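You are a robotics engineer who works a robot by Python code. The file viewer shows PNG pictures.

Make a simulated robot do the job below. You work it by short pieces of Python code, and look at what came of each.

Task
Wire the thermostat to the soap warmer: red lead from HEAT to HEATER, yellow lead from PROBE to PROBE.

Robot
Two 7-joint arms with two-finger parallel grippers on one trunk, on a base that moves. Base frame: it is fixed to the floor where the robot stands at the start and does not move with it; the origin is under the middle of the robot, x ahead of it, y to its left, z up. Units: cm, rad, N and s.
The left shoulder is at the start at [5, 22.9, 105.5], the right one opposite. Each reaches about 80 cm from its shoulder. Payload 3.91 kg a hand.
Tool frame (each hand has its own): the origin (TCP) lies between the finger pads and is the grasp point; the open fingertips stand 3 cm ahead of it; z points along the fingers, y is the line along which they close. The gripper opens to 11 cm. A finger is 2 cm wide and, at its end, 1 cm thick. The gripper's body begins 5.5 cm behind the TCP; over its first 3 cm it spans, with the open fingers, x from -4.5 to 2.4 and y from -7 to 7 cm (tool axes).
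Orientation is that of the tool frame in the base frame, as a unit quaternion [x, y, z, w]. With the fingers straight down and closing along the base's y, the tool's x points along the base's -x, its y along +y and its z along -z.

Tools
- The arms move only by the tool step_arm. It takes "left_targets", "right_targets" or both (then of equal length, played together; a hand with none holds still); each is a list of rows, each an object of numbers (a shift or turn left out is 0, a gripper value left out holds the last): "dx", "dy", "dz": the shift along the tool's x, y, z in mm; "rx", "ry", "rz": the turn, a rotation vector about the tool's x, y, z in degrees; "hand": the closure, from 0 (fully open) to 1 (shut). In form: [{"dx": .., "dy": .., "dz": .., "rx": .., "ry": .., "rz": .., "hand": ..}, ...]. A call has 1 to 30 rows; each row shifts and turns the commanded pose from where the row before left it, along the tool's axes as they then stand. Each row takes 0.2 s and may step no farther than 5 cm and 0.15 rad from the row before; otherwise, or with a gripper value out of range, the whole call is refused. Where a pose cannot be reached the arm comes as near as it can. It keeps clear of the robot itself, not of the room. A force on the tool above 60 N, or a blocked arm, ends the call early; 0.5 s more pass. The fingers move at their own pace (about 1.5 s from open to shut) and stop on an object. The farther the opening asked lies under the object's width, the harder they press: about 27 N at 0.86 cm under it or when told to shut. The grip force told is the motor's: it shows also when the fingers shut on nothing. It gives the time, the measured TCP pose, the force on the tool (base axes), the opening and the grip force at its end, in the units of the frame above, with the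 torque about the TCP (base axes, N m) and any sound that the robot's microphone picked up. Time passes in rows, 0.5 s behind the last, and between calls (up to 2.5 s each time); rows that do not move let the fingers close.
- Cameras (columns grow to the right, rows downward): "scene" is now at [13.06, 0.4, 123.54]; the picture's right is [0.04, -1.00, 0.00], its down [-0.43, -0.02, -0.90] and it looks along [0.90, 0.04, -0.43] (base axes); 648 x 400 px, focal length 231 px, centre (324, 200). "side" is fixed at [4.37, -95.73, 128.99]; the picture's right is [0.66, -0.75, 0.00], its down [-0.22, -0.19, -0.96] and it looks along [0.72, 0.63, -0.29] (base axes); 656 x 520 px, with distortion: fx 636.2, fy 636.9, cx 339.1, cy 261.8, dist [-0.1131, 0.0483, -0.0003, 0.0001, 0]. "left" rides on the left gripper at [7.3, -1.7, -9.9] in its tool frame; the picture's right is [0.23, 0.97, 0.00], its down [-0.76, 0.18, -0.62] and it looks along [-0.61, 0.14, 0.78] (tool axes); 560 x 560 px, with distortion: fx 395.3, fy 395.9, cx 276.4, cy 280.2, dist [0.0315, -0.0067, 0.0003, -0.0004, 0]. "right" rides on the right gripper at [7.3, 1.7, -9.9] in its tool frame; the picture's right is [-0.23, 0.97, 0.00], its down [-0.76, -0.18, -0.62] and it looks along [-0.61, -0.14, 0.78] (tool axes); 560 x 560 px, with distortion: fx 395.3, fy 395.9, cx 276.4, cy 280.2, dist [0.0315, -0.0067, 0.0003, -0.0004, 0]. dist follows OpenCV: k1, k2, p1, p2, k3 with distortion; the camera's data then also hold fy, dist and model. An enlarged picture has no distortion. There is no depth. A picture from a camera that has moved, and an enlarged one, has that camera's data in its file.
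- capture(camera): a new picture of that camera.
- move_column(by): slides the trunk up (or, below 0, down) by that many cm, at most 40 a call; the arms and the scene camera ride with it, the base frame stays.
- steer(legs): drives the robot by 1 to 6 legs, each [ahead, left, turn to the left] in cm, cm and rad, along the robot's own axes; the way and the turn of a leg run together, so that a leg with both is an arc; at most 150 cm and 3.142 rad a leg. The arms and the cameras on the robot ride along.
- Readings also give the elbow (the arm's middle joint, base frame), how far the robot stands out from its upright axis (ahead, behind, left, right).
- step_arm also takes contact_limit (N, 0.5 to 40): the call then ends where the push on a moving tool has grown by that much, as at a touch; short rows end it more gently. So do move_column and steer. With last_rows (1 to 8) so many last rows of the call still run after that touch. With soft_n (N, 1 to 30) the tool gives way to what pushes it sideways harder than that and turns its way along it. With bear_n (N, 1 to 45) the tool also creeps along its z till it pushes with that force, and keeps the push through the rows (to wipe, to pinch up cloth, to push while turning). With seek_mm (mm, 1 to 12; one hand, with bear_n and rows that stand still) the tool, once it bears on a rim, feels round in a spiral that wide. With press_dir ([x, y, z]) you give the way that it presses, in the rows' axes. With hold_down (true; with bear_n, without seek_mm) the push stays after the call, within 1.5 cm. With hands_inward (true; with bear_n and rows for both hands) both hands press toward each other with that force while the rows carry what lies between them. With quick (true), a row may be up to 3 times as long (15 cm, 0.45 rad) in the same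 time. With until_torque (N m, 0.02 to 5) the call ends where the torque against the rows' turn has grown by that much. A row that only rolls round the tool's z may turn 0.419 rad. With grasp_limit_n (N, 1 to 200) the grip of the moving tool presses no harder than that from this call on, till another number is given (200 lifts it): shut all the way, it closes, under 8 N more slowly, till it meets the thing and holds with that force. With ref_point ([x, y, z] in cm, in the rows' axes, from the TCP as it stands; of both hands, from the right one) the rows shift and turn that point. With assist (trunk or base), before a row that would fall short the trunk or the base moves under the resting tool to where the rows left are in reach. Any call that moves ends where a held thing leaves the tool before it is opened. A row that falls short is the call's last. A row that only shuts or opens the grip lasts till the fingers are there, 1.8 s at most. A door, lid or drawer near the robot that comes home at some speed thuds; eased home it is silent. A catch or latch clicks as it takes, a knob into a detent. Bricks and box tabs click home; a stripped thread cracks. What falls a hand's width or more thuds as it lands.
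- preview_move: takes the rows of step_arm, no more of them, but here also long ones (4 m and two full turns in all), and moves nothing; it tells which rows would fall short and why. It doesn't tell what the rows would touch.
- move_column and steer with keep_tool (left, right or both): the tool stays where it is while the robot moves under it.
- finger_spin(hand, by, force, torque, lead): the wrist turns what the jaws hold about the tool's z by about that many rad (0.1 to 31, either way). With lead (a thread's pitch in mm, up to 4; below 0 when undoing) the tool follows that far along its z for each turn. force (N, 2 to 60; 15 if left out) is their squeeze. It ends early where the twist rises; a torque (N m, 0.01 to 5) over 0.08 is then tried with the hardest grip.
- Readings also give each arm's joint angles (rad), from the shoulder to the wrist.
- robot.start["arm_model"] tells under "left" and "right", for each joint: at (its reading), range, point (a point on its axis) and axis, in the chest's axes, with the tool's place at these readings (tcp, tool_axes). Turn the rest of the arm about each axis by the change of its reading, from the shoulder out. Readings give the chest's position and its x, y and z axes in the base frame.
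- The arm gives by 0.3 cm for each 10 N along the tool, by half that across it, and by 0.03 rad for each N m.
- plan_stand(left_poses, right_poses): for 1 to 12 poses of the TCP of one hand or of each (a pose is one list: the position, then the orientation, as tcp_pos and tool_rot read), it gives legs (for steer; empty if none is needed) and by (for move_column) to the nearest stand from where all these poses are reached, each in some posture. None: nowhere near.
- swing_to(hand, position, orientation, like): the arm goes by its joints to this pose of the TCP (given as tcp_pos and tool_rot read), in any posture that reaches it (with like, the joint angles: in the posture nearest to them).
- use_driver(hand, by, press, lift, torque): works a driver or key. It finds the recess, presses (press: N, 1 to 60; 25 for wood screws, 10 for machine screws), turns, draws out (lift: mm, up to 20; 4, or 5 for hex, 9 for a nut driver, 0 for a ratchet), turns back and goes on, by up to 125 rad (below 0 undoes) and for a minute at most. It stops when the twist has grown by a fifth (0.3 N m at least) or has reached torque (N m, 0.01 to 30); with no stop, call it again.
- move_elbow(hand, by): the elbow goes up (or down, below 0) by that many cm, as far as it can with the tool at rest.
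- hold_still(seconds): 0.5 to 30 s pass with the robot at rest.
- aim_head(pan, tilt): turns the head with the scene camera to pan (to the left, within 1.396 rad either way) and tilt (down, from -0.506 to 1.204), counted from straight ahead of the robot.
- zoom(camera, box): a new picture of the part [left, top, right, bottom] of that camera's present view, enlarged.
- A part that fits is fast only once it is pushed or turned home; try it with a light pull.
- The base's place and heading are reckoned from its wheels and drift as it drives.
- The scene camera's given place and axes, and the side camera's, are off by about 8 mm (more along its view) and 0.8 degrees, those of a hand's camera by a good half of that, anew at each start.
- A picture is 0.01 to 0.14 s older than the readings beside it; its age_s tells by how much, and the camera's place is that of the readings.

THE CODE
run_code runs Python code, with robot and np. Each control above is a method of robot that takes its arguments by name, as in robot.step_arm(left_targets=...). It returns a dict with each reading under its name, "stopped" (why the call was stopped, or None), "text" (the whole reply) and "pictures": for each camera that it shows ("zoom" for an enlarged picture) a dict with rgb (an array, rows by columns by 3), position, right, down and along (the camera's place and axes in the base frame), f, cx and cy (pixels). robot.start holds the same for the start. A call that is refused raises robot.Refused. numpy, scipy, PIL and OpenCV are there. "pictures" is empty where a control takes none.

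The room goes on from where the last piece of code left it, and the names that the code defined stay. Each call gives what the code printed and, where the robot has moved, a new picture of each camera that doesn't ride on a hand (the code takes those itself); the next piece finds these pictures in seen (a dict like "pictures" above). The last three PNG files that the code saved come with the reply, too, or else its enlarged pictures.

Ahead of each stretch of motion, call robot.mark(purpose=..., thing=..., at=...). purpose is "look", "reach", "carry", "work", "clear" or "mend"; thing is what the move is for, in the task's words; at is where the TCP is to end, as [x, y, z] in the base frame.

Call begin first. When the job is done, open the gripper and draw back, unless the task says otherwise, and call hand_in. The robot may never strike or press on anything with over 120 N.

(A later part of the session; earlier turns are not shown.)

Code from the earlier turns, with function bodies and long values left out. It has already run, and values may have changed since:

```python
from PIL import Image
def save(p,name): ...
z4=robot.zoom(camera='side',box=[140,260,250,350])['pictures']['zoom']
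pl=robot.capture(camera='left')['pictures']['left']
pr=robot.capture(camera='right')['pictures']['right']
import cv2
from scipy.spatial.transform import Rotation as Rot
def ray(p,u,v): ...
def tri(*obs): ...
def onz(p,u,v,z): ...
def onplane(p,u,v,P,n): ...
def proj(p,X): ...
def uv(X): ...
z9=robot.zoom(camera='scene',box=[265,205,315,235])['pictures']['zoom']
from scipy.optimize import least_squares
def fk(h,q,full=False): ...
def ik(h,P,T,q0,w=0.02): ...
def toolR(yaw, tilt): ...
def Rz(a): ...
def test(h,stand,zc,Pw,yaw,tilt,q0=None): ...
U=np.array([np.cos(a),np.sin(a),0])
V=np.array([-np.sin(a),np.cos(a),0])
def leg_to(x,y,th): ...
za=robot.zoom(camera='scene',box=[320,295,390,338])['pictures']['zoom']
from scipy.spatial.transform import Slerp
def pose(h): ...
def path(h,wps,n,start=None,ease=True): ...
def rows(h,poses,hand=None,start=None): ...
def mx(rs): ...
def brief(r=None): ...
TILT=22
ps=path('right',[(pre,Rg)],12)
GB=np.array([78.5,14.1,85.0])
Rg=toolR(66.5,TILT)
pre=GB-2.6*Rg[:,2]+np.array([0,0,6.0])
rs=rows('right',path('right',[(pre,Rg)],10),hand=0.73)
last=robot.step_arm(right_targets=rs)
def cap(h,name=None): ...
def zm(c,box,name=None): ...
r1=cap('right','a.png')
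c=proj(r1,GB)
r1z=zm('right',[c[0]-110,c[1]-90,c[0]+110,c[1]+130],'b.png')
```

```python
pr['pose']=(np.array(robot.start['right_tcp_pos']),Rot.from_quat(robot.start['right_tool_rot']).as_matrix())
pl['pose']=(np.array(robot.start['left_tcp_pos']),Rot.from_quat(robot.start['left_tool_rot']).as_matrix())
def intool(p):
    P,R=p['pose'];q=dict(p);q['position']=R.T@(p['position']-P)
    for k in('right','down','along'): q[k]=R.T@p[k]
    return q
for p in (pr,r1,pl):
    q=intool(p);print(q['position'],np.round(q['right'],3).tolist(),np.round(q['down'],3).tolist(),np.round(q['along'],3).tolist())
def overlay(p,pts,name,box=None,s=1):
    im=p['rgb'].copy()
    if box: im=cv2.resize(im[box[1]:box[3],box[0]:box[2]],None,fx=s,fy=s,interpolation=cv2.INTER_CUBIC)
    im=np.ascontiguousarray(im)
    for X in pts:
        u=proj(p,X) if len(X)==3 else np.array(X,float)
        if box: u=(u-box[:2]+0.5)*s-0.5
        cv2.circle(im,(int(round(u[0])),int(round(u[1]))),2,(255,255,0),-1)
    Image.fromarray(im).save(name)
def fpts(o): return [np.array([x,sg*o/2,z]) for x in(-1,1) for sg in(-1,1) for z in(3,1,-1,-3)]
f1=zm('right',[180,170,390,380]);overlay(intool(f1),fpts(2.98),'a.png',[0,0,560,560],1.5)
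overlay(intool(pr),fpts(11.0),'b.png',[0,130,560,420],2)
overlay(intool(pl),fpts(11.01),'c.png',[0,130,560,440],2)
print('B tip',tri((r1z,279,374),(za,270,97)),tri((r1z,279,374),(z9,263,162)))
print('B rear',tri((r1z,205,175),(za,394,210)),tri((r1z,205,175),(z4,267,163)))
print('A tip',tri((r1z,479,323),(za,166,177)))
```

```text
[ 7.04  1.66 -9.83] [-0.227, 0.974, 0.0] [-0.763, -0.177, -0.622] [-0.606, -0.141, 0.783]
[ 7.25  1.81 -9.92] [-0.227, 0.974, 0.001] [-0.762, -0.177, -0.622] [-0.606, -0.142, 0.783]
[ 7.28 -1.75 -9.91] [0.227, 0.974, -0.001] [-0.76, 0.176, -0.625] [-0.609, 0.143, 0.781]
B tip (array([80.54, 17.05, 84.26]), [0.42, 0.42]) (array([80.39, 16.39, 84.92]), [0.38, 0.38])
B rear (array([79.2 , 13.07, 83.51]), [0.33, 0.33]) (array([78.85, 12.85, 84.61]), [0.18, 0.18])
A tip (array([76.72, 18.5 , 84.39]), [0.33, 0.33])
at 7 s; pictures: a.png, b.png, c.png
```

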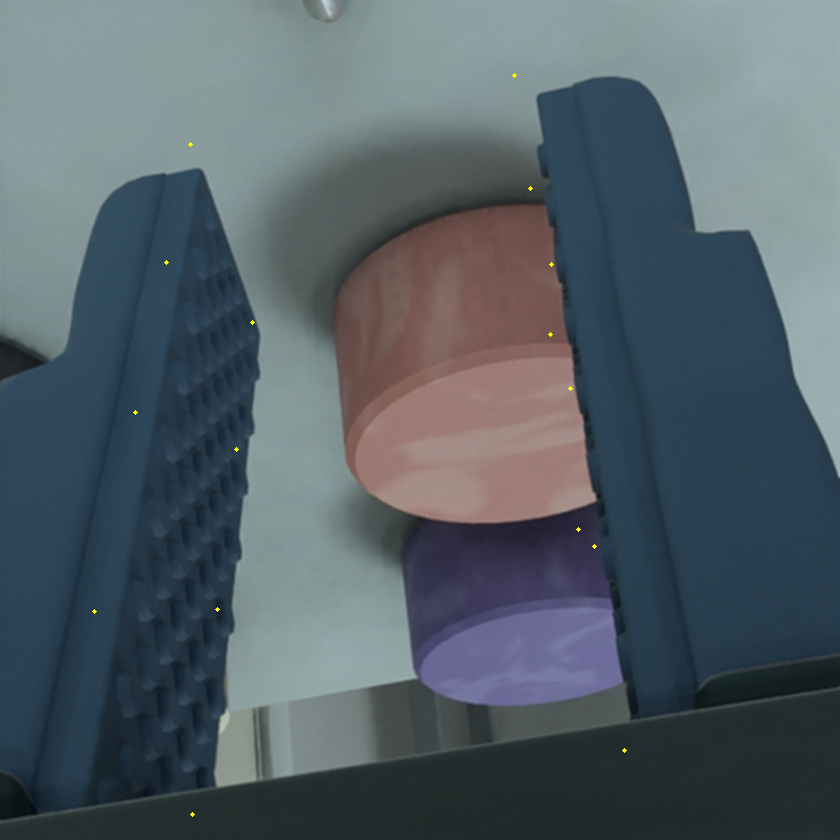

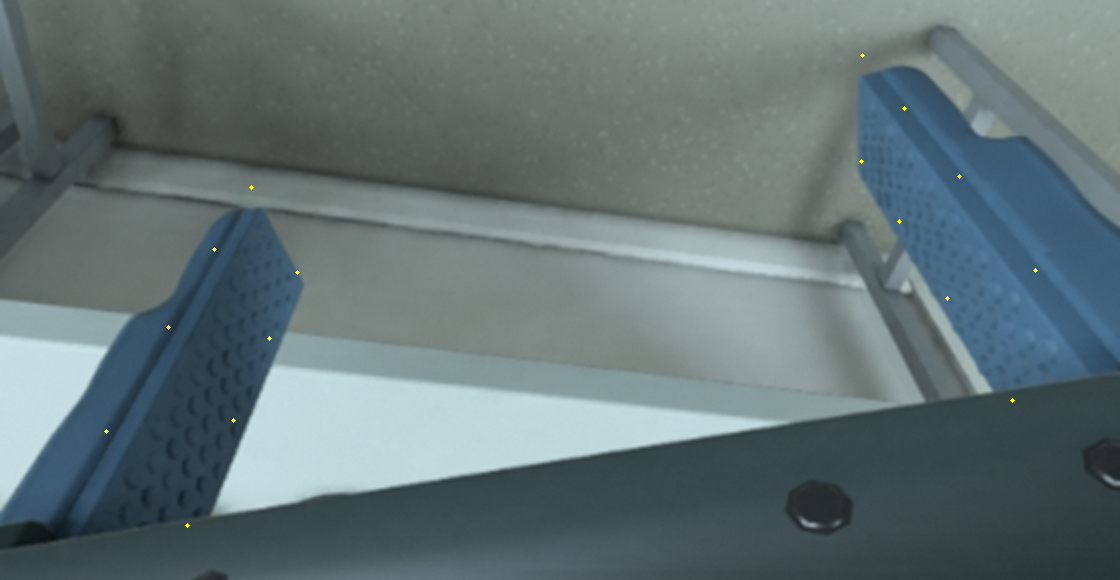

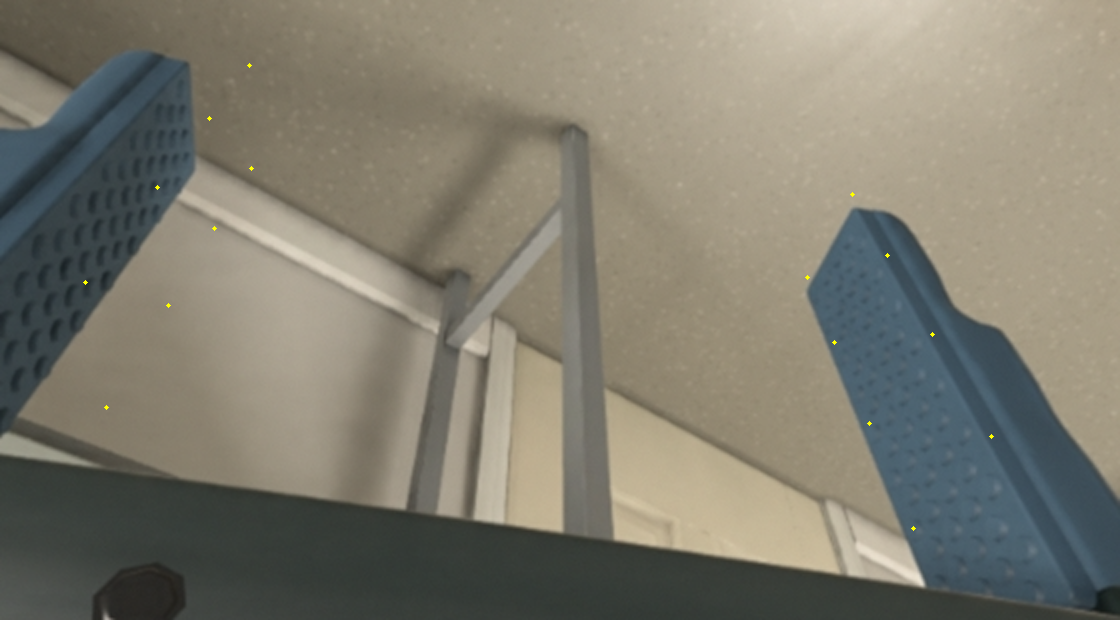

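```python
def nomcam(h):
    s=1 if h=='right' else -1
    r=np.array([-0.227*s,0.974,0]);d=np.array([-0.7615,-0.1775*s,-0.6233]);al=np.cross(r,d)
    M=np.c_[r,d,al];u_,_,vt=np.linalg.svd(M);return np.array([7.3,1.7*s,-9.9]),u_@vt
CAL={'left':np.zeros(6),'right':np.zeros(6)}
def tcam(p,h,c=None):
    c=CAL[h] if c is None else c
    P,M=nomcam(h);M=Rot.from_rotvec(c[3:]).as_matrix()@M;q=dict(p)
    q['position']=P+c[:3];q['right'],q['down'],q['along']=M.T;return q
def wcam(p,h,c=None):
    # corrected camera in the base frame; tool pose = mean of the reading and of what the camera's data imply
    P0,M0=nomcam(h);Mw=np.c_[p['right'],p['down'],p['along']];u_,_,vt=np.linalg.svd(Mw@M0.T);R=u_@vt
    P=0.5*(p['position']-R@P0+p['pose'][0])
    q=tcam(p,h,c);q['position']=P+R@q['position']
    for k in('right','down','along'): q[k]=R@q[k]
    return q
FO={'right':[(pr,11.0,1,-1,131,234.5),(pr,11.0,-1,-1,151.3,271.3),(pr,11.0,1,1,429.8,167.8),(pr,11.0,-1,1,429.8,218.3),
  (f1,2.98,1,-1,201/1.5,169/1.5),(f1,2.98,-1,-1,260/1.5,335/1.5),(f1,2.98,1,1,537/1.5,95/1.5)],
 'left':[(pl,11.01,1,-1,94.3,161.3),(pl,11.01,-1,-1,97.3,213.8),(pl,11.01,1,1,427.3,234.3),(pl,11.01,-1,1,403.3,275.3)]}
def fres(x):
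    out=[]
    for i,h in enumerate(('left','right')):
        c=x[6*i:6*i+6]
        for p,o,sx,sy,u,v in FO[h]:
            out+=list((proj(tcam(p,h,c),[sx*x[12],sy*(o/2+x[13]),x[14]])-[u,v])*395/p['f']/0.7)
        out+=list(c[:3]/0.3)+list(c[3:]/0.006)
    return np.r_[out,(x[12]-1)/0.2,x[13]/0.1,(x[14]-3)/0.1]
s=least_squares(fres,np.r_[np.zeros(12),1,0,3]);print(np.round(s.x,4).tolist());print(s.fun)
CAL['left']=s.x[:6];CAL['right']=s.x[6:12]
w1=wcam(r1z,'right')
print('B tip',tri((w1,279,374),(za,270,97)),tri((w1,279,374),(z9,263,162)))
print('B rear',tri((w1,205,175),(za,394,210)),tri((w1,205,175),(z4,267,163)))
print('A tip',tri((w1,479,323),(za,166,177)))
for z in (84.3,84.8):
  for n,pts in dict(B=[(279,374),(268,340),(217,228),(205,175)],A=[(479,323),(475,285),(458,165),(452,103)]).items():
    X=np.array([onz(w1,u,v,z) for u,v in pts]);d=X[0]-X[3];print(n,X.ravel(),np.degrees(np.arctan2(d[1],d[0])),np.linalg.norm(np.diff(X,axis=0),axis=1))
```

```text
[-0.3602, 0.4564, 0.9302, 0.0013, -0.0014, -0.0061, 0.2207, 0.0513, -0.2347, 0.0007, 0.0021, 0.0047, 0.9545, 0.0894, 2.9227]
[ 0.34 -0.47  0.09  0.85 -0.56 -0.78  0.19  0.41 -1.2   1.52  3.1   0.21 -0.23 -1.01 -0.75 -1.36  0.46  1.13  0.34  1.66 -0.12 -2.    0.11  0.02
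 -0.37 -0.19  0.29  0.63  0.74  0.17 -0.78  0.12  0.35  0.78 -0.23  0.89 -0.77]
B tip (array([80.74, 17.11, 83.92]), [0.36, 0.36]) (array([80.47, 16.35, 84.79]), [0.29, 0.29])
B rear (array([79.37, 13.07, 83.15]), [0.23, 0.23]) (array([78.69, 12.52, 84.73]), [0.22, 0.22])
A tip (array([76.78, 18.51, 84.2 ]), [0.26, 0.26])
B [80.92 17.11 84.3  80.51 16.22 84.3  79.59 13.57 84.3  79.06 12.64 84.3 ] 67.46059895344361 [0.97 2.81 1.06]
A [76.96 18.68 84.3  76.57 17.77 84.3  75.57 15.27 84.3  75.11 14.22 84.3 ] 67.39647385723359 [0.99 2.69 1.15]
B [80.64 16.7  84.8  80.25 15.84 84.8  79.36 13.27 84.8  78.85 12.37 84.8 ] 67.46059895344364 [0.94 2.72 1.03]
A [76.81 18.22 84.8  76.43 17.33 84.8  75.47 14.92 84.8  75.02 13.9  84.8 ] 67.3964738572335 [0.96 2.6  1.11]
at 7 s; pictures: none, as the robot has not moved
```

```python
P,R=pose('right')
sd=zm('side',[145,235,225,305]);sc=zm('scene',[325,280,389,330])
tp=[P+R@np.array([sx*0.955,sy*1.58,2.95]) for sx in(-1,1) for sy in(-1,1)]
overlay(sd,tp,'a.png',[0,0,656,520],1.5);overlay(sc,tp,'b.png',[0,0,648,400],1.5)
print([proj(sd,x)*1.5 for x in tp],[proj(sc,x)*1.5 for x in tp]);print(np.array(tp))
```

```text
[array([487.54, 237.67]), array([321.01, 257.05]), array([510.33, 297.23]), array([342.36, 317.39])] [array([526.  ,  97.59]), array([412.38, 177.82]), array([590.84, 179.68]), array([477.42, 264.18])]
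[[80.47 14.51 91.01]
 [77.57 15.77 91.03]
 [79.76 12.88 90.3 ]
 [76.87 14.14 90.31]]
at 7 s; pictures: a.png, b.png
```

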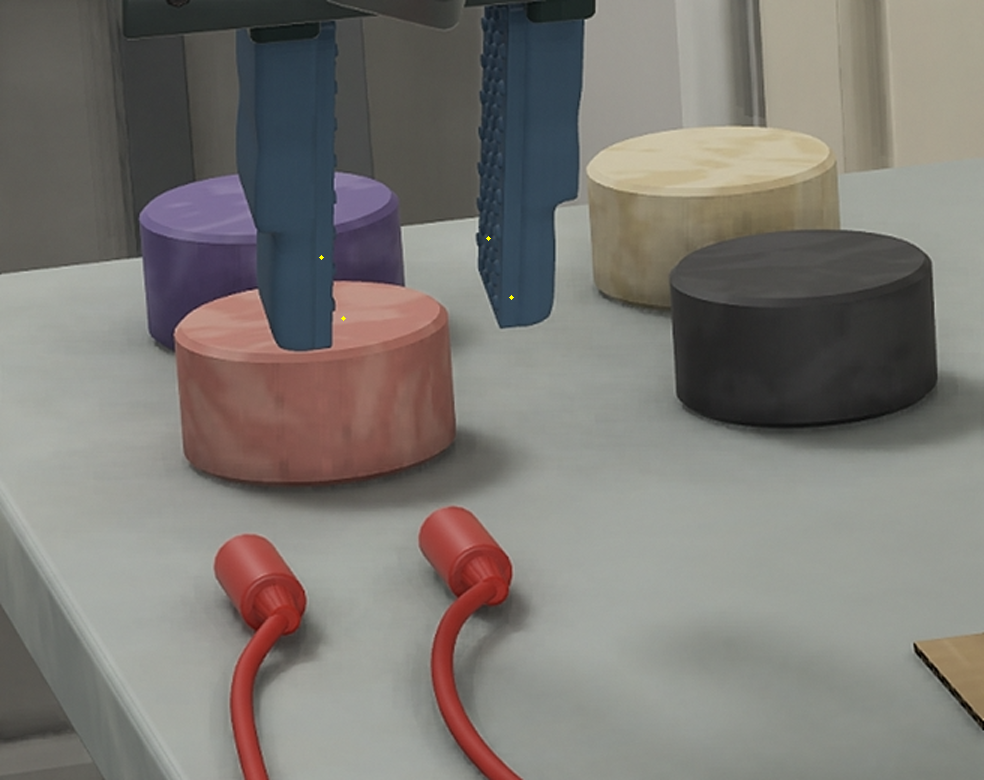

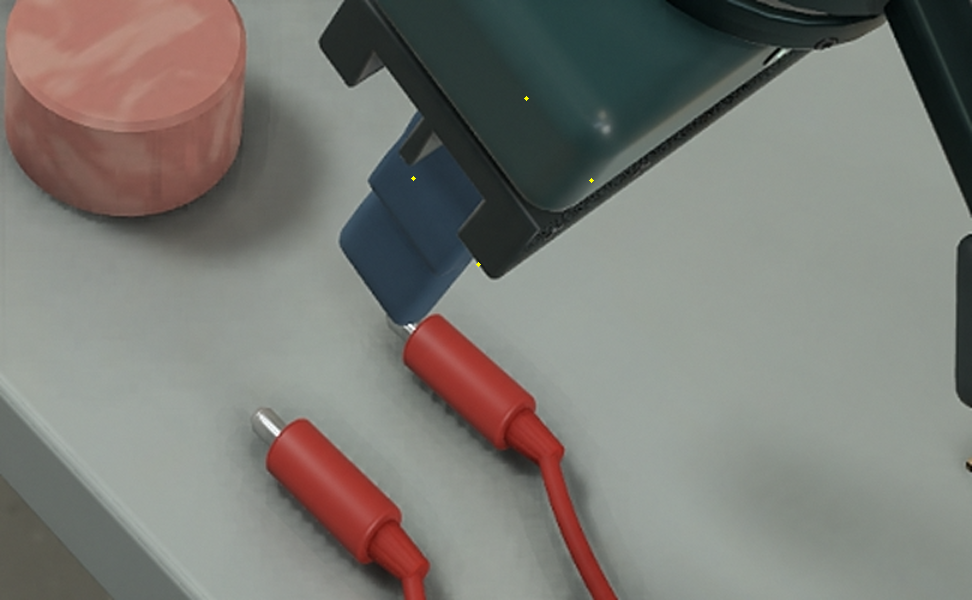

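```python
sd2=dict(sd);sd2['cx']=sd['cx']-7;sd2['cy']=sd['cy']+20
o1=proj(sc,P+R@np.array([-0.955,2.4,2.95]))*1.5;o2=proj(sc,P+R@np.array([0.955,2.4,2.95]))*1.5;print(o1,o2)
sh=(np.array([339,243])+np.array([402,326])-o1-o2)/2/1.5;print(sh)
sc2=dict(sc);sc2['cx']+=sh[0];sc2['cy']+=sh[1]
obs={'Brear':[(w1,205,175),(sd2,488/1.5,590/1.5),(sc2,552/1.5,453/1.5)],'Arear':[(w1,452,103),(sd2,283/1.5,621/1.5),(sc2,417/1.5,572/1.5)],
'Bbody':[(w1,217,228),(sd2,480/1.5,572/1.5),(sc2,517/1.5,424/1.5)],'Abody':[(w1,458,165),(sd2,274/1.5,602/1.5),(sc2,383/1.5,540/1.5)]}
for k,o in obs.items(): print(k,tri(*o),tri(o[0],o[1]),tri(o[1],o[2]),tri(o[0],o[2]))
print('dia',68/w1['f']*np.linalg.norm(w1['position']-np.array([80,14.5,84.5])))
```

```text
[381.63 199.54] [446.7  287.07]
[-29.11  27.47]
Brear (array([78.53, 12.  , 85.56]), [0.04, 0.06, 0.06]) (array([78.49, 11.99, 85.55]), [0.04, 0.04]) (array([78.53, 12.03, 85.57]), [0.06, 0.06]) (array([78.55, 11.99, 85.59]), [0.04, 0.04])
Arear (array([74.91, 13.46, 85.55]), [0.03, 0.03, 0.06]) (array([74.88, 13.45, 85.53]), [0.01, 0.01]) (array([74.93, 13.48, 85.54]), [0.04, 0.04]) (array([74.9 , 13.43, 85.6 ]), [0.04, 0.04])
Bbody (array([78.93, 12.83, 85.59]), [0.07, 0.05, 0.03]) (array([78.93, 12.81, 85.62]), [0.06, 0.06]) (array([78.87, 12.83, 85.62]), [0.0, 0.0]) (array([79.06, 12.89, 85.41]), [0.02, 0.02])
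Abody (array([75.27, 14.3 , 85.62]), [0.04, 0.01, 0.03]) (array([75.3 , 14.36, 85.59]), [0.0, 0.0]) (array([75.24, 14.27, 85.63]), [0.0, 0.0]) (array([75.27, 14.29, 85.64]), [0.03, 0.03])
dia 1.3585052311264176
at 7 s; pictures: none, as the robot has not moved
```

```python
def dirv(y): return np.array([np.cos(np.radians(y)),np.sin(np.radians(y)),0])
Rg=toolR(67.3,TILT)
tipB=np.array([78.93,12.83,85.48])+1.25*dirv(67.3)
TB=tipB-2.95*Rg[:,2];print(TB)
rs=rows('right',path('right',[(TB+[0,0,2.2],Rg),(TB,Rg)],7))
last=robot.step_arm(right_targets=rs,contact_limit=4);brief()
r2=zm('right',[190,130,390,330],'a.png')
sd=zm('side',[150,255,215,310],'b.png')
```

```text
[78.99 12.96 88.22]
t 9.2 stopped None
left [ 57.07  32.22 108.31] [-0.218, 0.976, -0.001, -0.001] F [0.5, 0.3, -0.1] T [0.01, 0.01, 0.0] open 11.01 0.2 q [1.477, 0.787, -1.052, 1.958, 1.688, -2.012, 1.18]
right [78.95 12.87 88.2 ] [-0.544, 0.817, 0.104, 0.16] F [-0.3, 1.0, 0.2] T [-0.04, 0.04, 0.02] open 2.98 0.0 q [1.323, 0.571, -1.548, 1.67, -1.946, 1.127, -2.726]
at 9 s; pictures: scene, side, a.png, b.png
```

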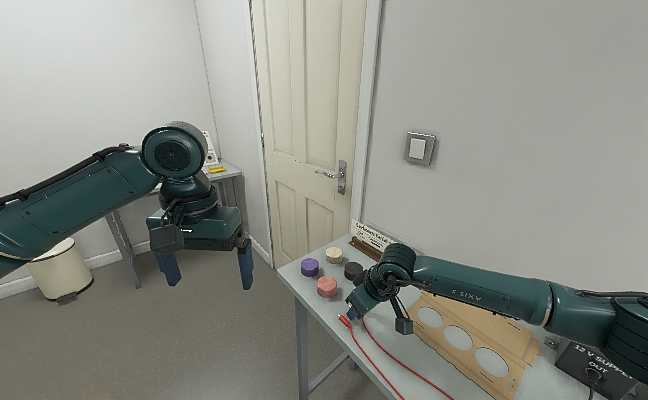

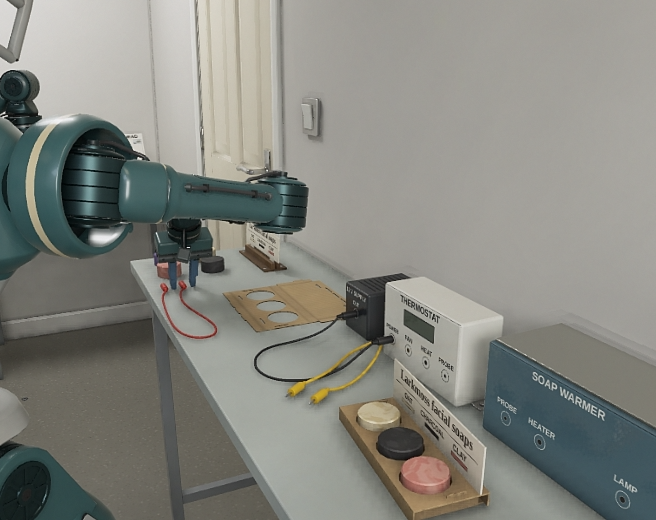

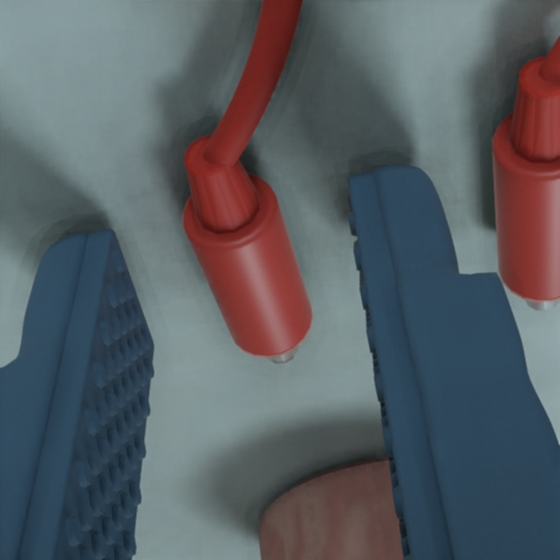

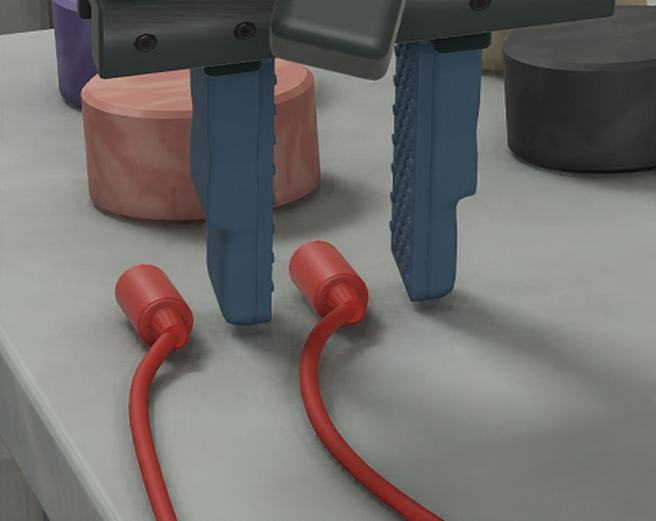

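```python
w2=wcam(r2,'right')
print(tri((w2,213,152),(w1,205,175)),onz(w2,213,152,85.57),onz(w2,227,213,85.57),onz(w2,284,352,85.57))
last=robot.step_arm(right_targets=[dict(hand=1.0)]);brief()
r3=zm('right',[190,130,390,330],'a.png')
sd=zm('side',[150,255,215,310],'b.png')
```

```text
(array([78.64, 12.15, 85.23]), [0.02, 0.02]) [78.43 11.85 85.57] [78.94 12.84 85.57] [80.16 16.   85.57]
t 9.9 stopped None
left [ 57.07  32.22 108.31] [-0.218, 0.976, -0.001, -0.001] F [0.3, 0.5, 0.1] T [0.0, -0.02, -0.01] open 11.01 0.0 q [1.477, 0.787, -1.052, 1.958, 1.688, -2.012, 1.18]
right [78.95 12.87 88.19] [-0.544, 0.817, 0.104, 0.16] F [0.4, -0.4, -0.1] T [-0.01, -0.01, -0.02] open 1.09 26.9 q [1.323, 0.571, -1.548, 1.67, -1.946, 1.127, -2.726]
at 10 s; pictures: scene, side, a.png, b.png
```

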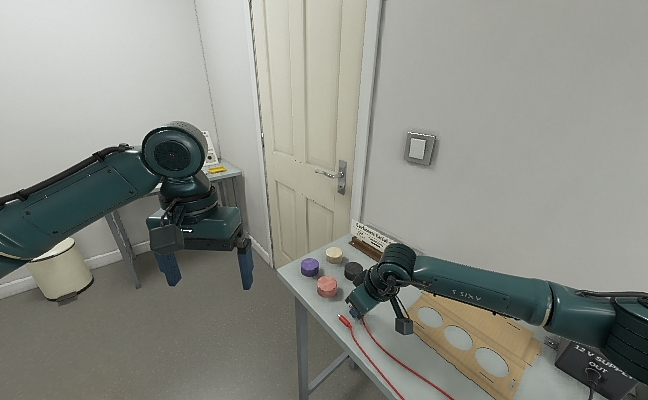

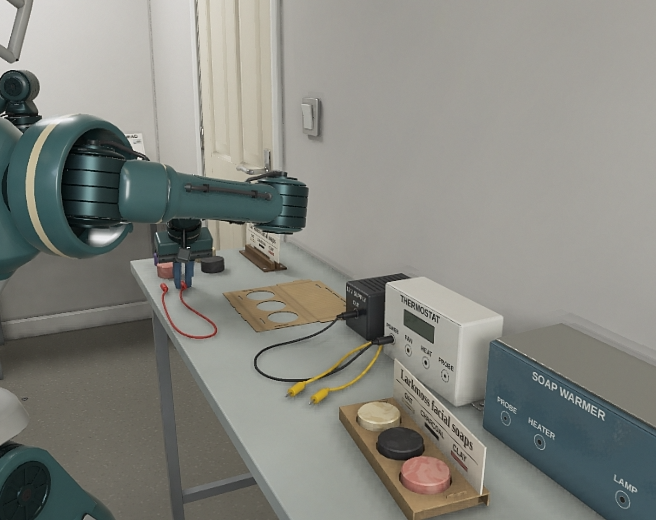

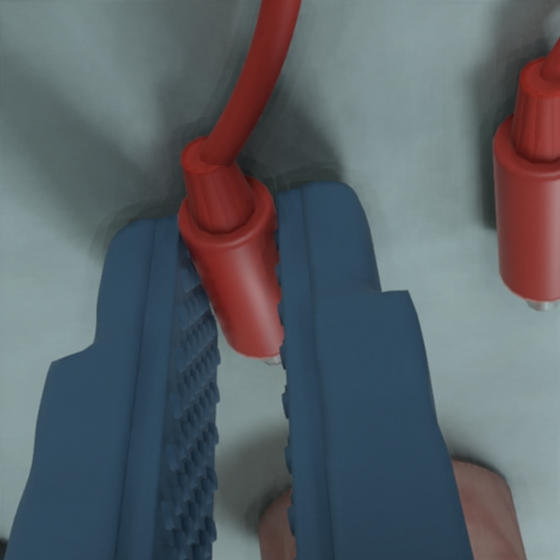

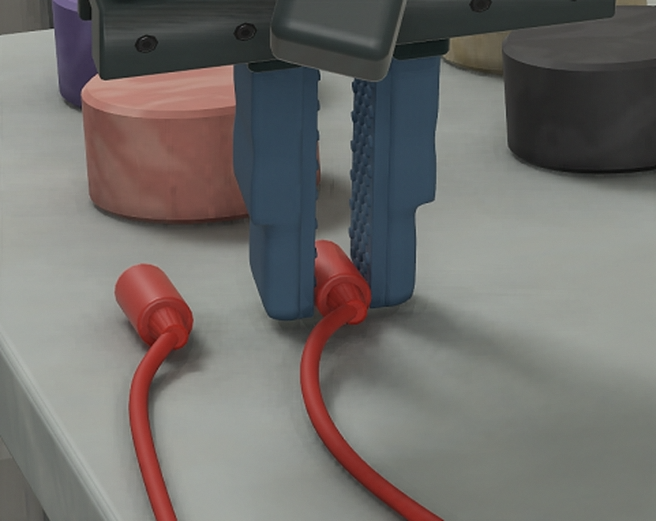

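```python
def W(u,v,z): return u*U+v*V+np.array([0,0,z])
PB,RB=pose('right');GRAB={'right':(PB.copy(),RB.copy())}
Ra=toolR(67.4,TILT)
tipA=np.array([75.27,14.3,85.48])+1.25*dirv(67.4);TA=tipA-2.95*Ra[:,2]
psr=path('right',[(PB+[0,0,4],RB),(W(71,30,101),toolR(50,TILT)),(W(75,13,105),toolR(25,TILT))],12)
psl=path('left',[(TA+[-5,5,13],toolR(58,TILT*0.7)),(TA+[0,0,5],Ra)],11)
psl=[pose('left')]*6+psl;psr=psr+[psr[-1]]*5
rl=rows('left',psl,hand=[0]*6+[0.73]*11);rr=rows('right',psr);print(mx(rl),mx(rr))
print(robot.preview_move(left_targets=rl,right_targets=rr)['text'])
for (a_,ra),(b_,rb) in zip(psl,psr): print(uv(a_),uv(b_),round(np.linalg.norm((a_-12*ra[:,2])-(b_-12*rb[:,2])),1))
```

```text
(np.float64(32.3), np.float64(6.08)) (np.float64(43.6), np.float64(5.09))
every row is in reach
[ 39.94  51.96 108.31] [67.65 42.7  90.54] 36.1
[ 39.94  51.96 108.31] [67.67 42.62 92.86] 35.0
[ 39.94  51.96 108.31] [68.02 41.31 95.06] 34.6
[ 39.94  51.96 108.31] [68.77 38.5  97.2 ] 35.5
[ 39.94  51.96 108.31] [69.78 34.72 99.12] 37.5
[ 39.94  51.96 108.31] [ 70.78  30.86 100.68] 39.9
[ 41.93  51.21 108.04] [ 71.62  27.53 101.89] 40.1
[ 44.32  50.31 107.52] [ 72.42  24.2  102.97] 39.9
[ 46.97  49.3  106.7 ] [ 73.19  20.96 103.84] 39.6
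[ 49.72  48.25 105.58] [ 73.89  17.92 104.46] 39.2
[ 52.45  47.2  104.2 ] [ 74.5   15.22 104.83] 38.8
[ 55.04  46.2  102.64] [ 75.  13. 105.] 38.1
[ 57.41  45.26 101.02] [ 75.  13. 105.] 35.9
[59.5  44.43 99.1 ] [ 75.  13. 105.] 34.2
[61.25 43.72 96.96] [ 75.  13. 105.] 33.0
[62.65 43.15 94.92] [ 75.  13. 105.] 32.3
[63.7  42.72 93.22] [ 75.  13. 105.] 32.0
at 10 s; pictures: scene, side
```

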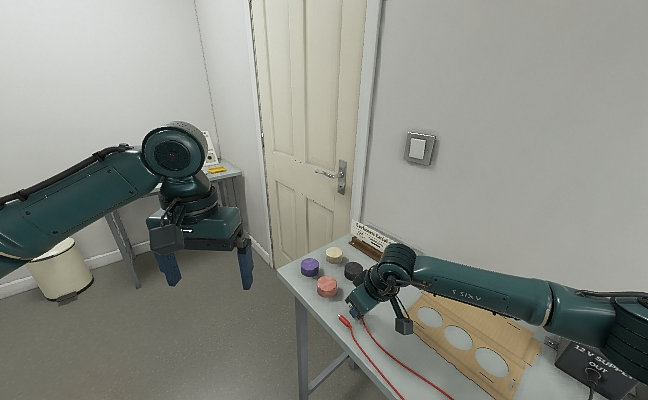

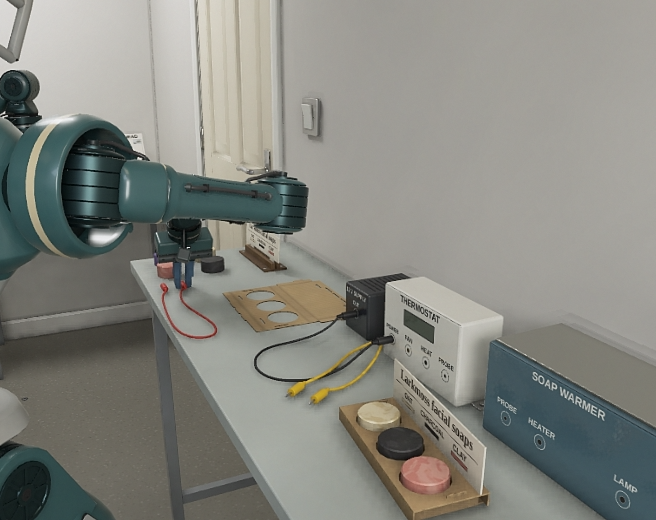

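```python
robot.mark(purpose='reach',thing='red lead, second plug',at=[float(x) for x in TA])
last=robot.step_arm(left_targets=rl,right_targets=rr);brief()
l1=cap('left','a.png')
lz=zm('left',[170,50,390,270],'b.png')
sd=zm('side',[135,245,215,310],'c.png')
```

```text
t 13.8 stopped None
left [75.41 14.32 93.32] [-0.545, 0.817, 0.105, 0.159] F [-0.2, 0.3, 0.0] T [0.02, 0.01, 0.01] open 2.94 0.1 q [1.538, -0.045, -1.674, 1.316, 1.232, -1.658, 2.103]
right [ 74.15 -17.31 104.89] [-0.211, 0.958, 0.044, 0.187] F [-0.5, -0.3, 0.0] T [-0.01, -0.01, -0.02] open 1.09 27.2 q [1.637, 1.566, -1.325, 2.414, -1.627, 1.52, -2.285]
at 14 s; pictures: scene, side, a.png, b.png, c.png
```

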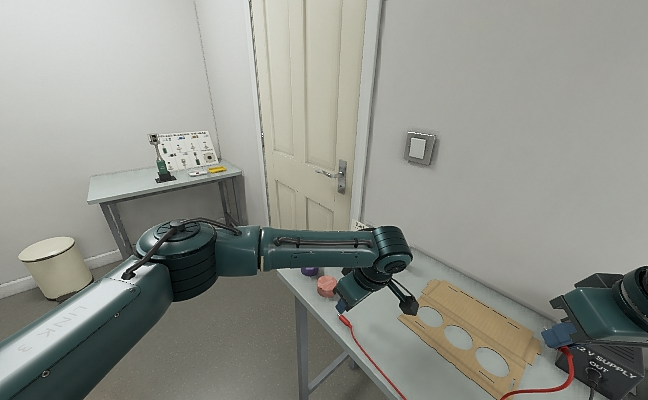

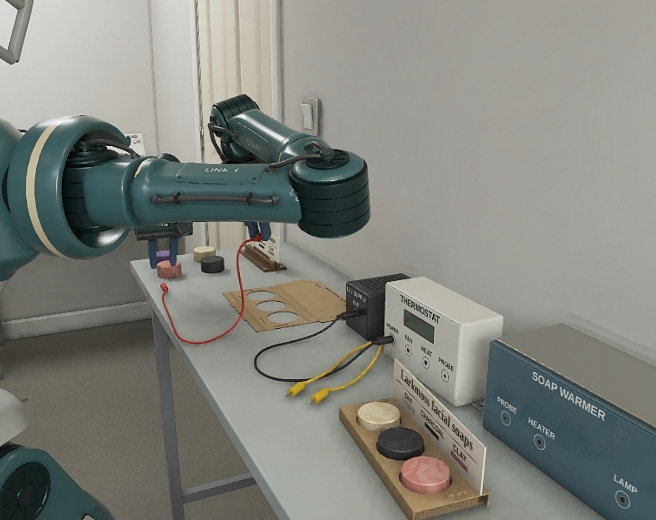

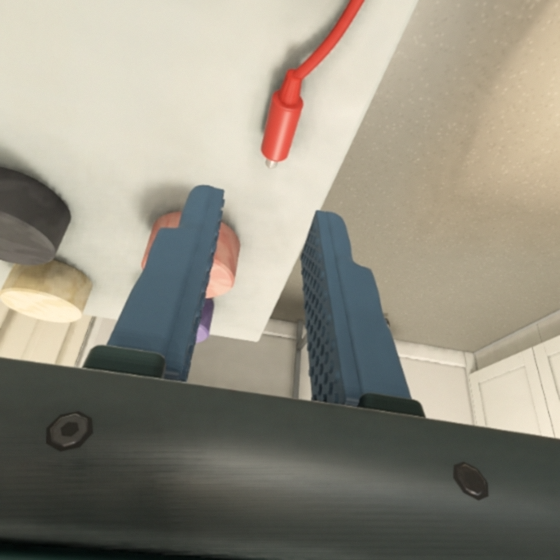

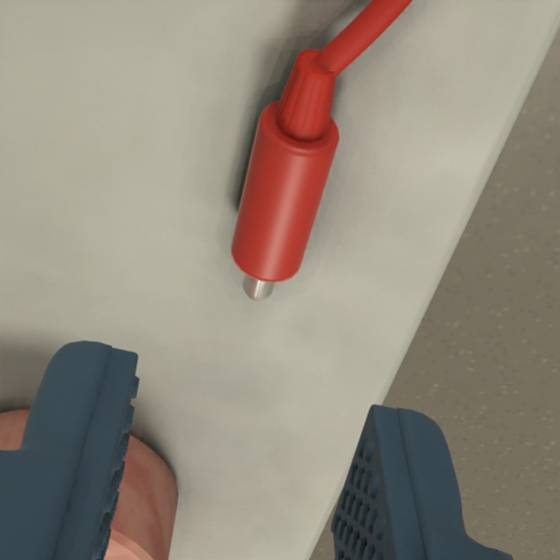

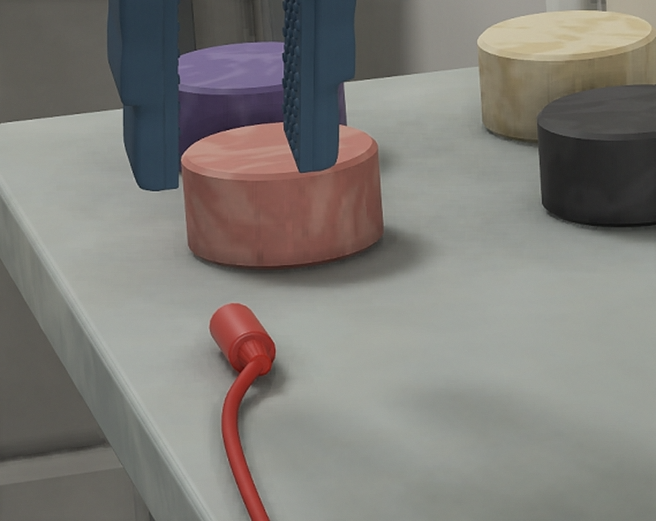

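```python
FO['left']+=[(lz,2.94,1,-1,137,354),(lz,2.94,1,1,373,405),(lz,2.94,-1,1,332,510)]
FO['right']+=[(r2,2.98,1,-1,111,229),(r2,2.98,-1,-1,153,345),(r2,2.98,1,1,350,178)]
s=least_squares(fres,s.x);print(np.round(s.x,4).tolist());print(s.fun)
CAL['left']=s.x[:6].copy();CAL['right']=s.x[6:12].copy()
wl=wcam(lz,'left')
X=np.array([onz(wl,u,v,85.58) for u,v in [(257,293),(302,122),(315,63)]]);d=X[0]-X[2];print(X,np.degrees(np.arctan2(d[1],d[0])))
sd2=dict(sd);sd2['cx']=sd['cx']-7;sd2['cy']=sd['cy']+20
print(tri((wl,302,122),(sd2,254,352)),onz(sd2,254,352,85.6))
r4=zm('right',[190,130,390,330],'a.png')
```

```text
[-0.3224, 0.4914, 0.9173, 0.0023, -0.0043, -0.0043, 0.1981, 0.0554, -0.247, 0.0009, 0.0035, 0.0049, 0.9453, 0.0947, 2.9255]
[ 0.19 -0.47  0.13 -0.13 -1.11 -1.42  0.09 -0.89  0.42 -0.52 -0.51 -0.68  0.92  4.3  -1.07  1.64  3.06  0.39 -0.72 -0.71 -0.78 -1.25  0.13  0.76
  0.46  1.7   0.04 -2.55 -0.03  0.15 -0.69 -0.59  0.48  0.66  0.89  0.48 -0.11 -0.14 -0.49  0.58  0.66  0.18 -0.82  0.14  0.59  0.81 -0.27  0.95
 -0.74]
[[76.5  17.46 85.58]
 [75.18 14.17 85.58]
 [74.85 13.27 85.58]] 68.51756419053416
(array([75.17, 14.13, 85.64]), [0.0, 0.0]) [75.23 14.23 85.6 ]
at 14 s; pictures: a.png
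```

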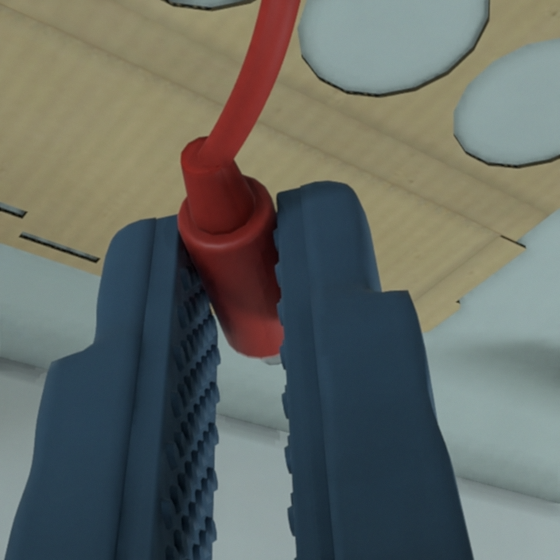

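```python
FO['left'].pop();s=least_squares(fres,s.x);CAL['left']=s.x[:6].copy();CAL['right']=s.x[6:12].copy()
Ra=toolR(67.9,TILT)
tipA=np.array([75.22,14.22,85.48])+1.25*dirv(67.9);TA=tipA-2.95*Ra[:,2]
rs=rows('left',path('left',[(TA+[0,0,2.2],Ra),(TA,Ra)],7))
last=robot.step_arm(left_targets=rs,contact_limit=4);brief()
l2=zm('left',[170,130,370,330],'a.png')
sd=zm('side',[135,255,200,310],'b.png')
wl=wcam(l2,'left')
```

```text
t 16.2 stopped None
left [75.27 14.57 88.24] [-0.548, 0.814, 0.106, 0.16] F [0.7, -0.3, 0.6] T [0.0, 0.03, -0.04] open 2.94 0.0 q [1.45, -0.056, -1.738, 1.281, 1.169, -1.58, 2.128]
right [ 74.16 -17.33 104.88] [-0.211, 0.958, 0.044, 0.187] F [0.6, -0.1, 0.3] T [0.03, -0.01, 0.04] open 1.09 27.2 q [1.632, 1.569, -1.33, 2.417, -1.635, 1.513, -2.285]
at 16 s; pictures: scene, side, a.png, b.png
```

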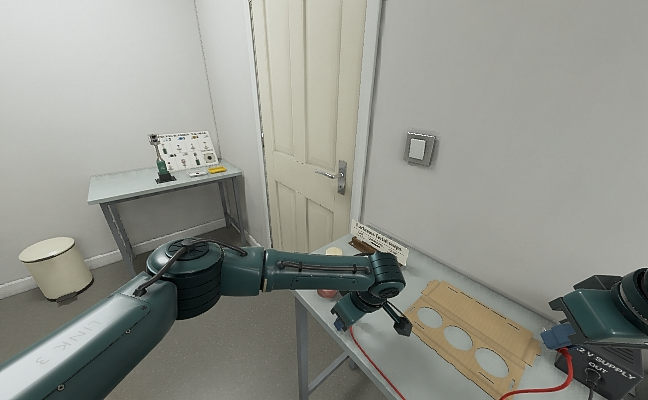

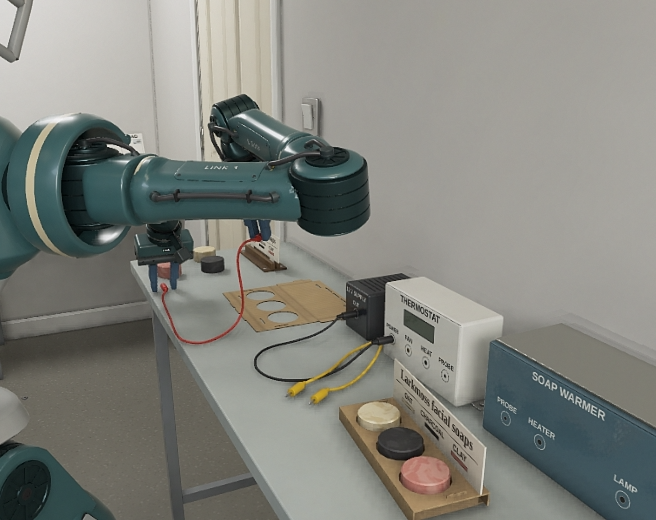

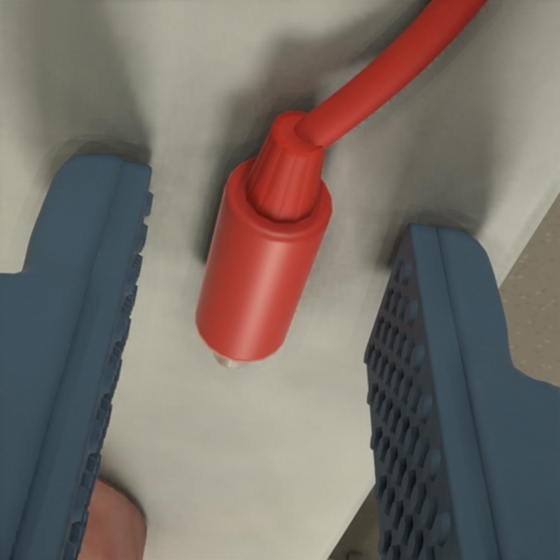

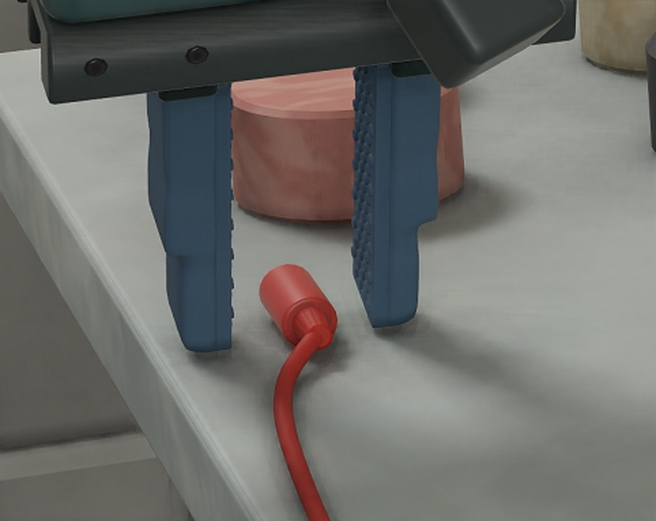

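```python
last=robot.step_arm(left_targets=[dict(hand=1.0)]);brief()
GRAB['left']=pose('left')
l3=zm('left',[170,130,370,330],'a.png')
x0,y0,t0=last['robot x, y, heading']
def rel(x,y,z): return np.array([x0,y0,0])+Rz(t0)@np.array([x,y,z])
hd=np.degrees(t0)
PL,RL=pose('left')
psl=path('left',[(PL+[0,0,4],RL),(rel(45,4,103),toolR(50,TILT)),(rel(41,15,115),toolR(hd,TILT))],12)
psr=path('right',[(rel(39,-24,111),toolR(hd,TILT)),(rel(41,-15,115),toolR(hd,TILT))],8);psr=[pose('right')]*4+psr
rl=rows('left',psl);rr=rows('right',psr);print(mx(rl),mx(rr))
print(robot.preview_move(left_targets=rl,right_targets=rr)['text'])
print([round(np.linalg.norm((a_-12*ra[:,2])-(b_-12*rb[:,2])),1) for (a_,ra),(b_,rb) in zip(psl,psr)])
```

```text
t 17.1 stopped None
left [75.27 14.56 88.24] [-0.548, 0.814, 0.106, 0.16] F [-0.1, -0.6, -0.6] T [-0.03, -0.02, 0.02] open 1.07 27.1 q [1.45, -0.056, -1.738, 1.281, 1.169, -1.58, 2.128]
right [ 74.16 -17.33 104.88] [-0.211, 0.958, 0.044, 0.187] F [-0.4, -0.9, 0.0] T [-0.04, -0.02, 0.03] open 1.09 26.6 q [1.632, 1.569, -1.33, 2.417, -1.635, 1.513, -2.285]
(np.float64(37.7), np.float64(5.0)) (np.float64(31.8), np.float64(0.12))
every row is in reach
[np.float64(33.2), np.float64(32.3), np.float64(32.0), np.float64(32.7), np.float64(32.8), np.float64(32.8), np.float64(32.3), np.float64(31.8), np.float64(31.4), np.float64(30.8), np.float64(30.3), np.float64(30.0)]
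at 17 s; pictures: scene, side, a.png
```

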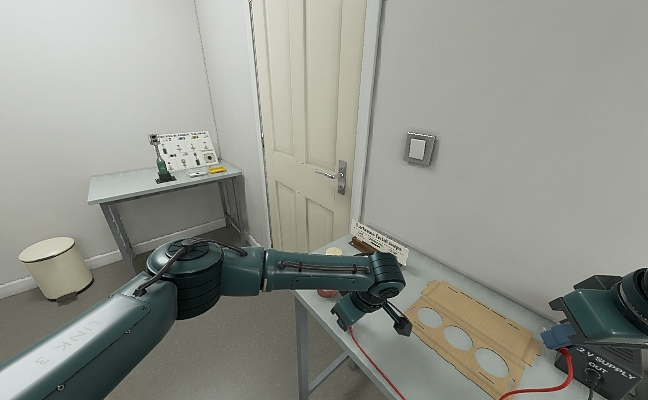

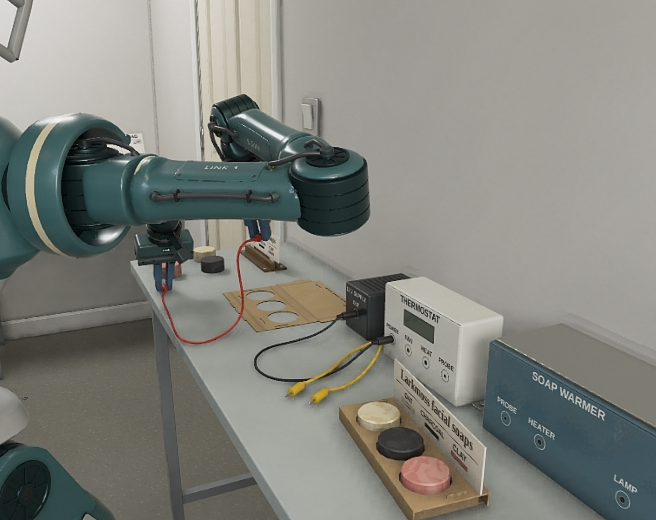

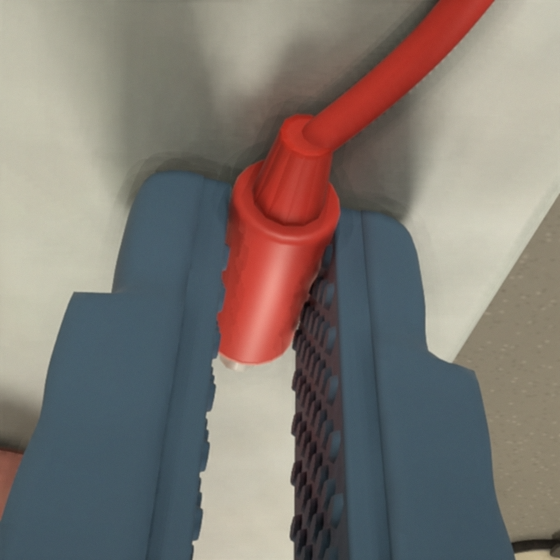

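```python
robot.mark(purpose='carry',thing='red lead',at=[76.0,-49.0,91.0])
last=robot.step_arm(left_targets=rl,right_targets=rr);brief();print(last['left_elbow'],last['right_elbow'])
```

```text
t 18.8 stopped stopped in row 7 (left hand): the held thing left the tool; the commanded pose is now the measured one
left [ 69.78  18.76 101.49] [-0.439, 0.878, 0.085, 0.173] F [0.6, 0.2, 0.1] T [0.03, 0.02, 0.04] open 0.0 18.3 q [1.676, 0.25, -1.583, 1.744, 1.318, -1.712, 1.957]
right [ 74.56 -14.77 106.79] [-0.21, 0.959, 0.04, 0.185] F [0.6, -0.9, -0.2] T [0.01, 0.05, 0.03] open 1.09 27.4 q [1.646, 1.428, -1.281, 2.377, -1.613, 1.595, -2.196]
[48.86, 38.43, 118.85] [61.86, -46.12, 117.0]
at 19 s; pictures: scene, side
```

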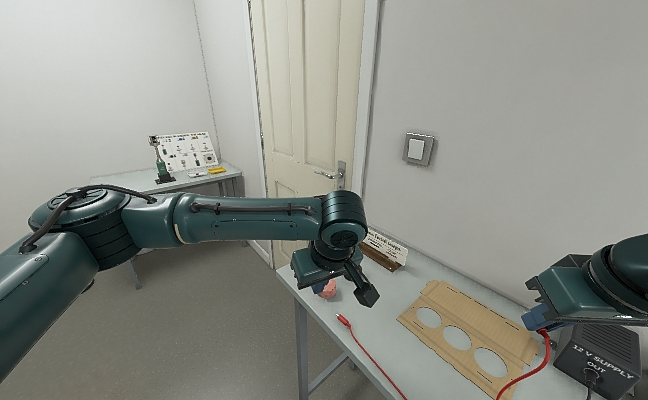

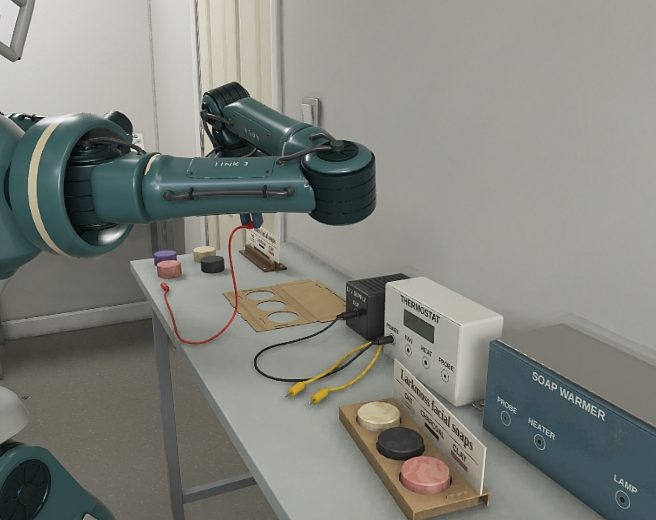

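```python
print(last['text'][-400:])
sc=zm('scene',[320,300,384,345],'a.png')
r5=zm('right',[190,130,390,330],'b.png')
sd=zm('side',[215,190,290,250],'c.png')
```

```text
5.061, -0.698]
trunk travel left (down, up): [-37.8, 12.5]
robot x, y, heading: [29.26, -2.36, 0.439]
stands out: [48.7, 29.5, 33.2, 59.9]
chest position: [29.01, -2.73, 115.76]
chest axes: [[0.9048, 0.4258, 0.0003], [-0.4258, 0.9048, 0.0024], [0.0007, -0.0023, 1.0]]
head pan, tilt: [0.04, 0.447]
stopped in row 7 (left hand): the held thing left the tool; the commanded pose is now the measured one
at 19 s; pictures: a.png, b.png, c.png
```

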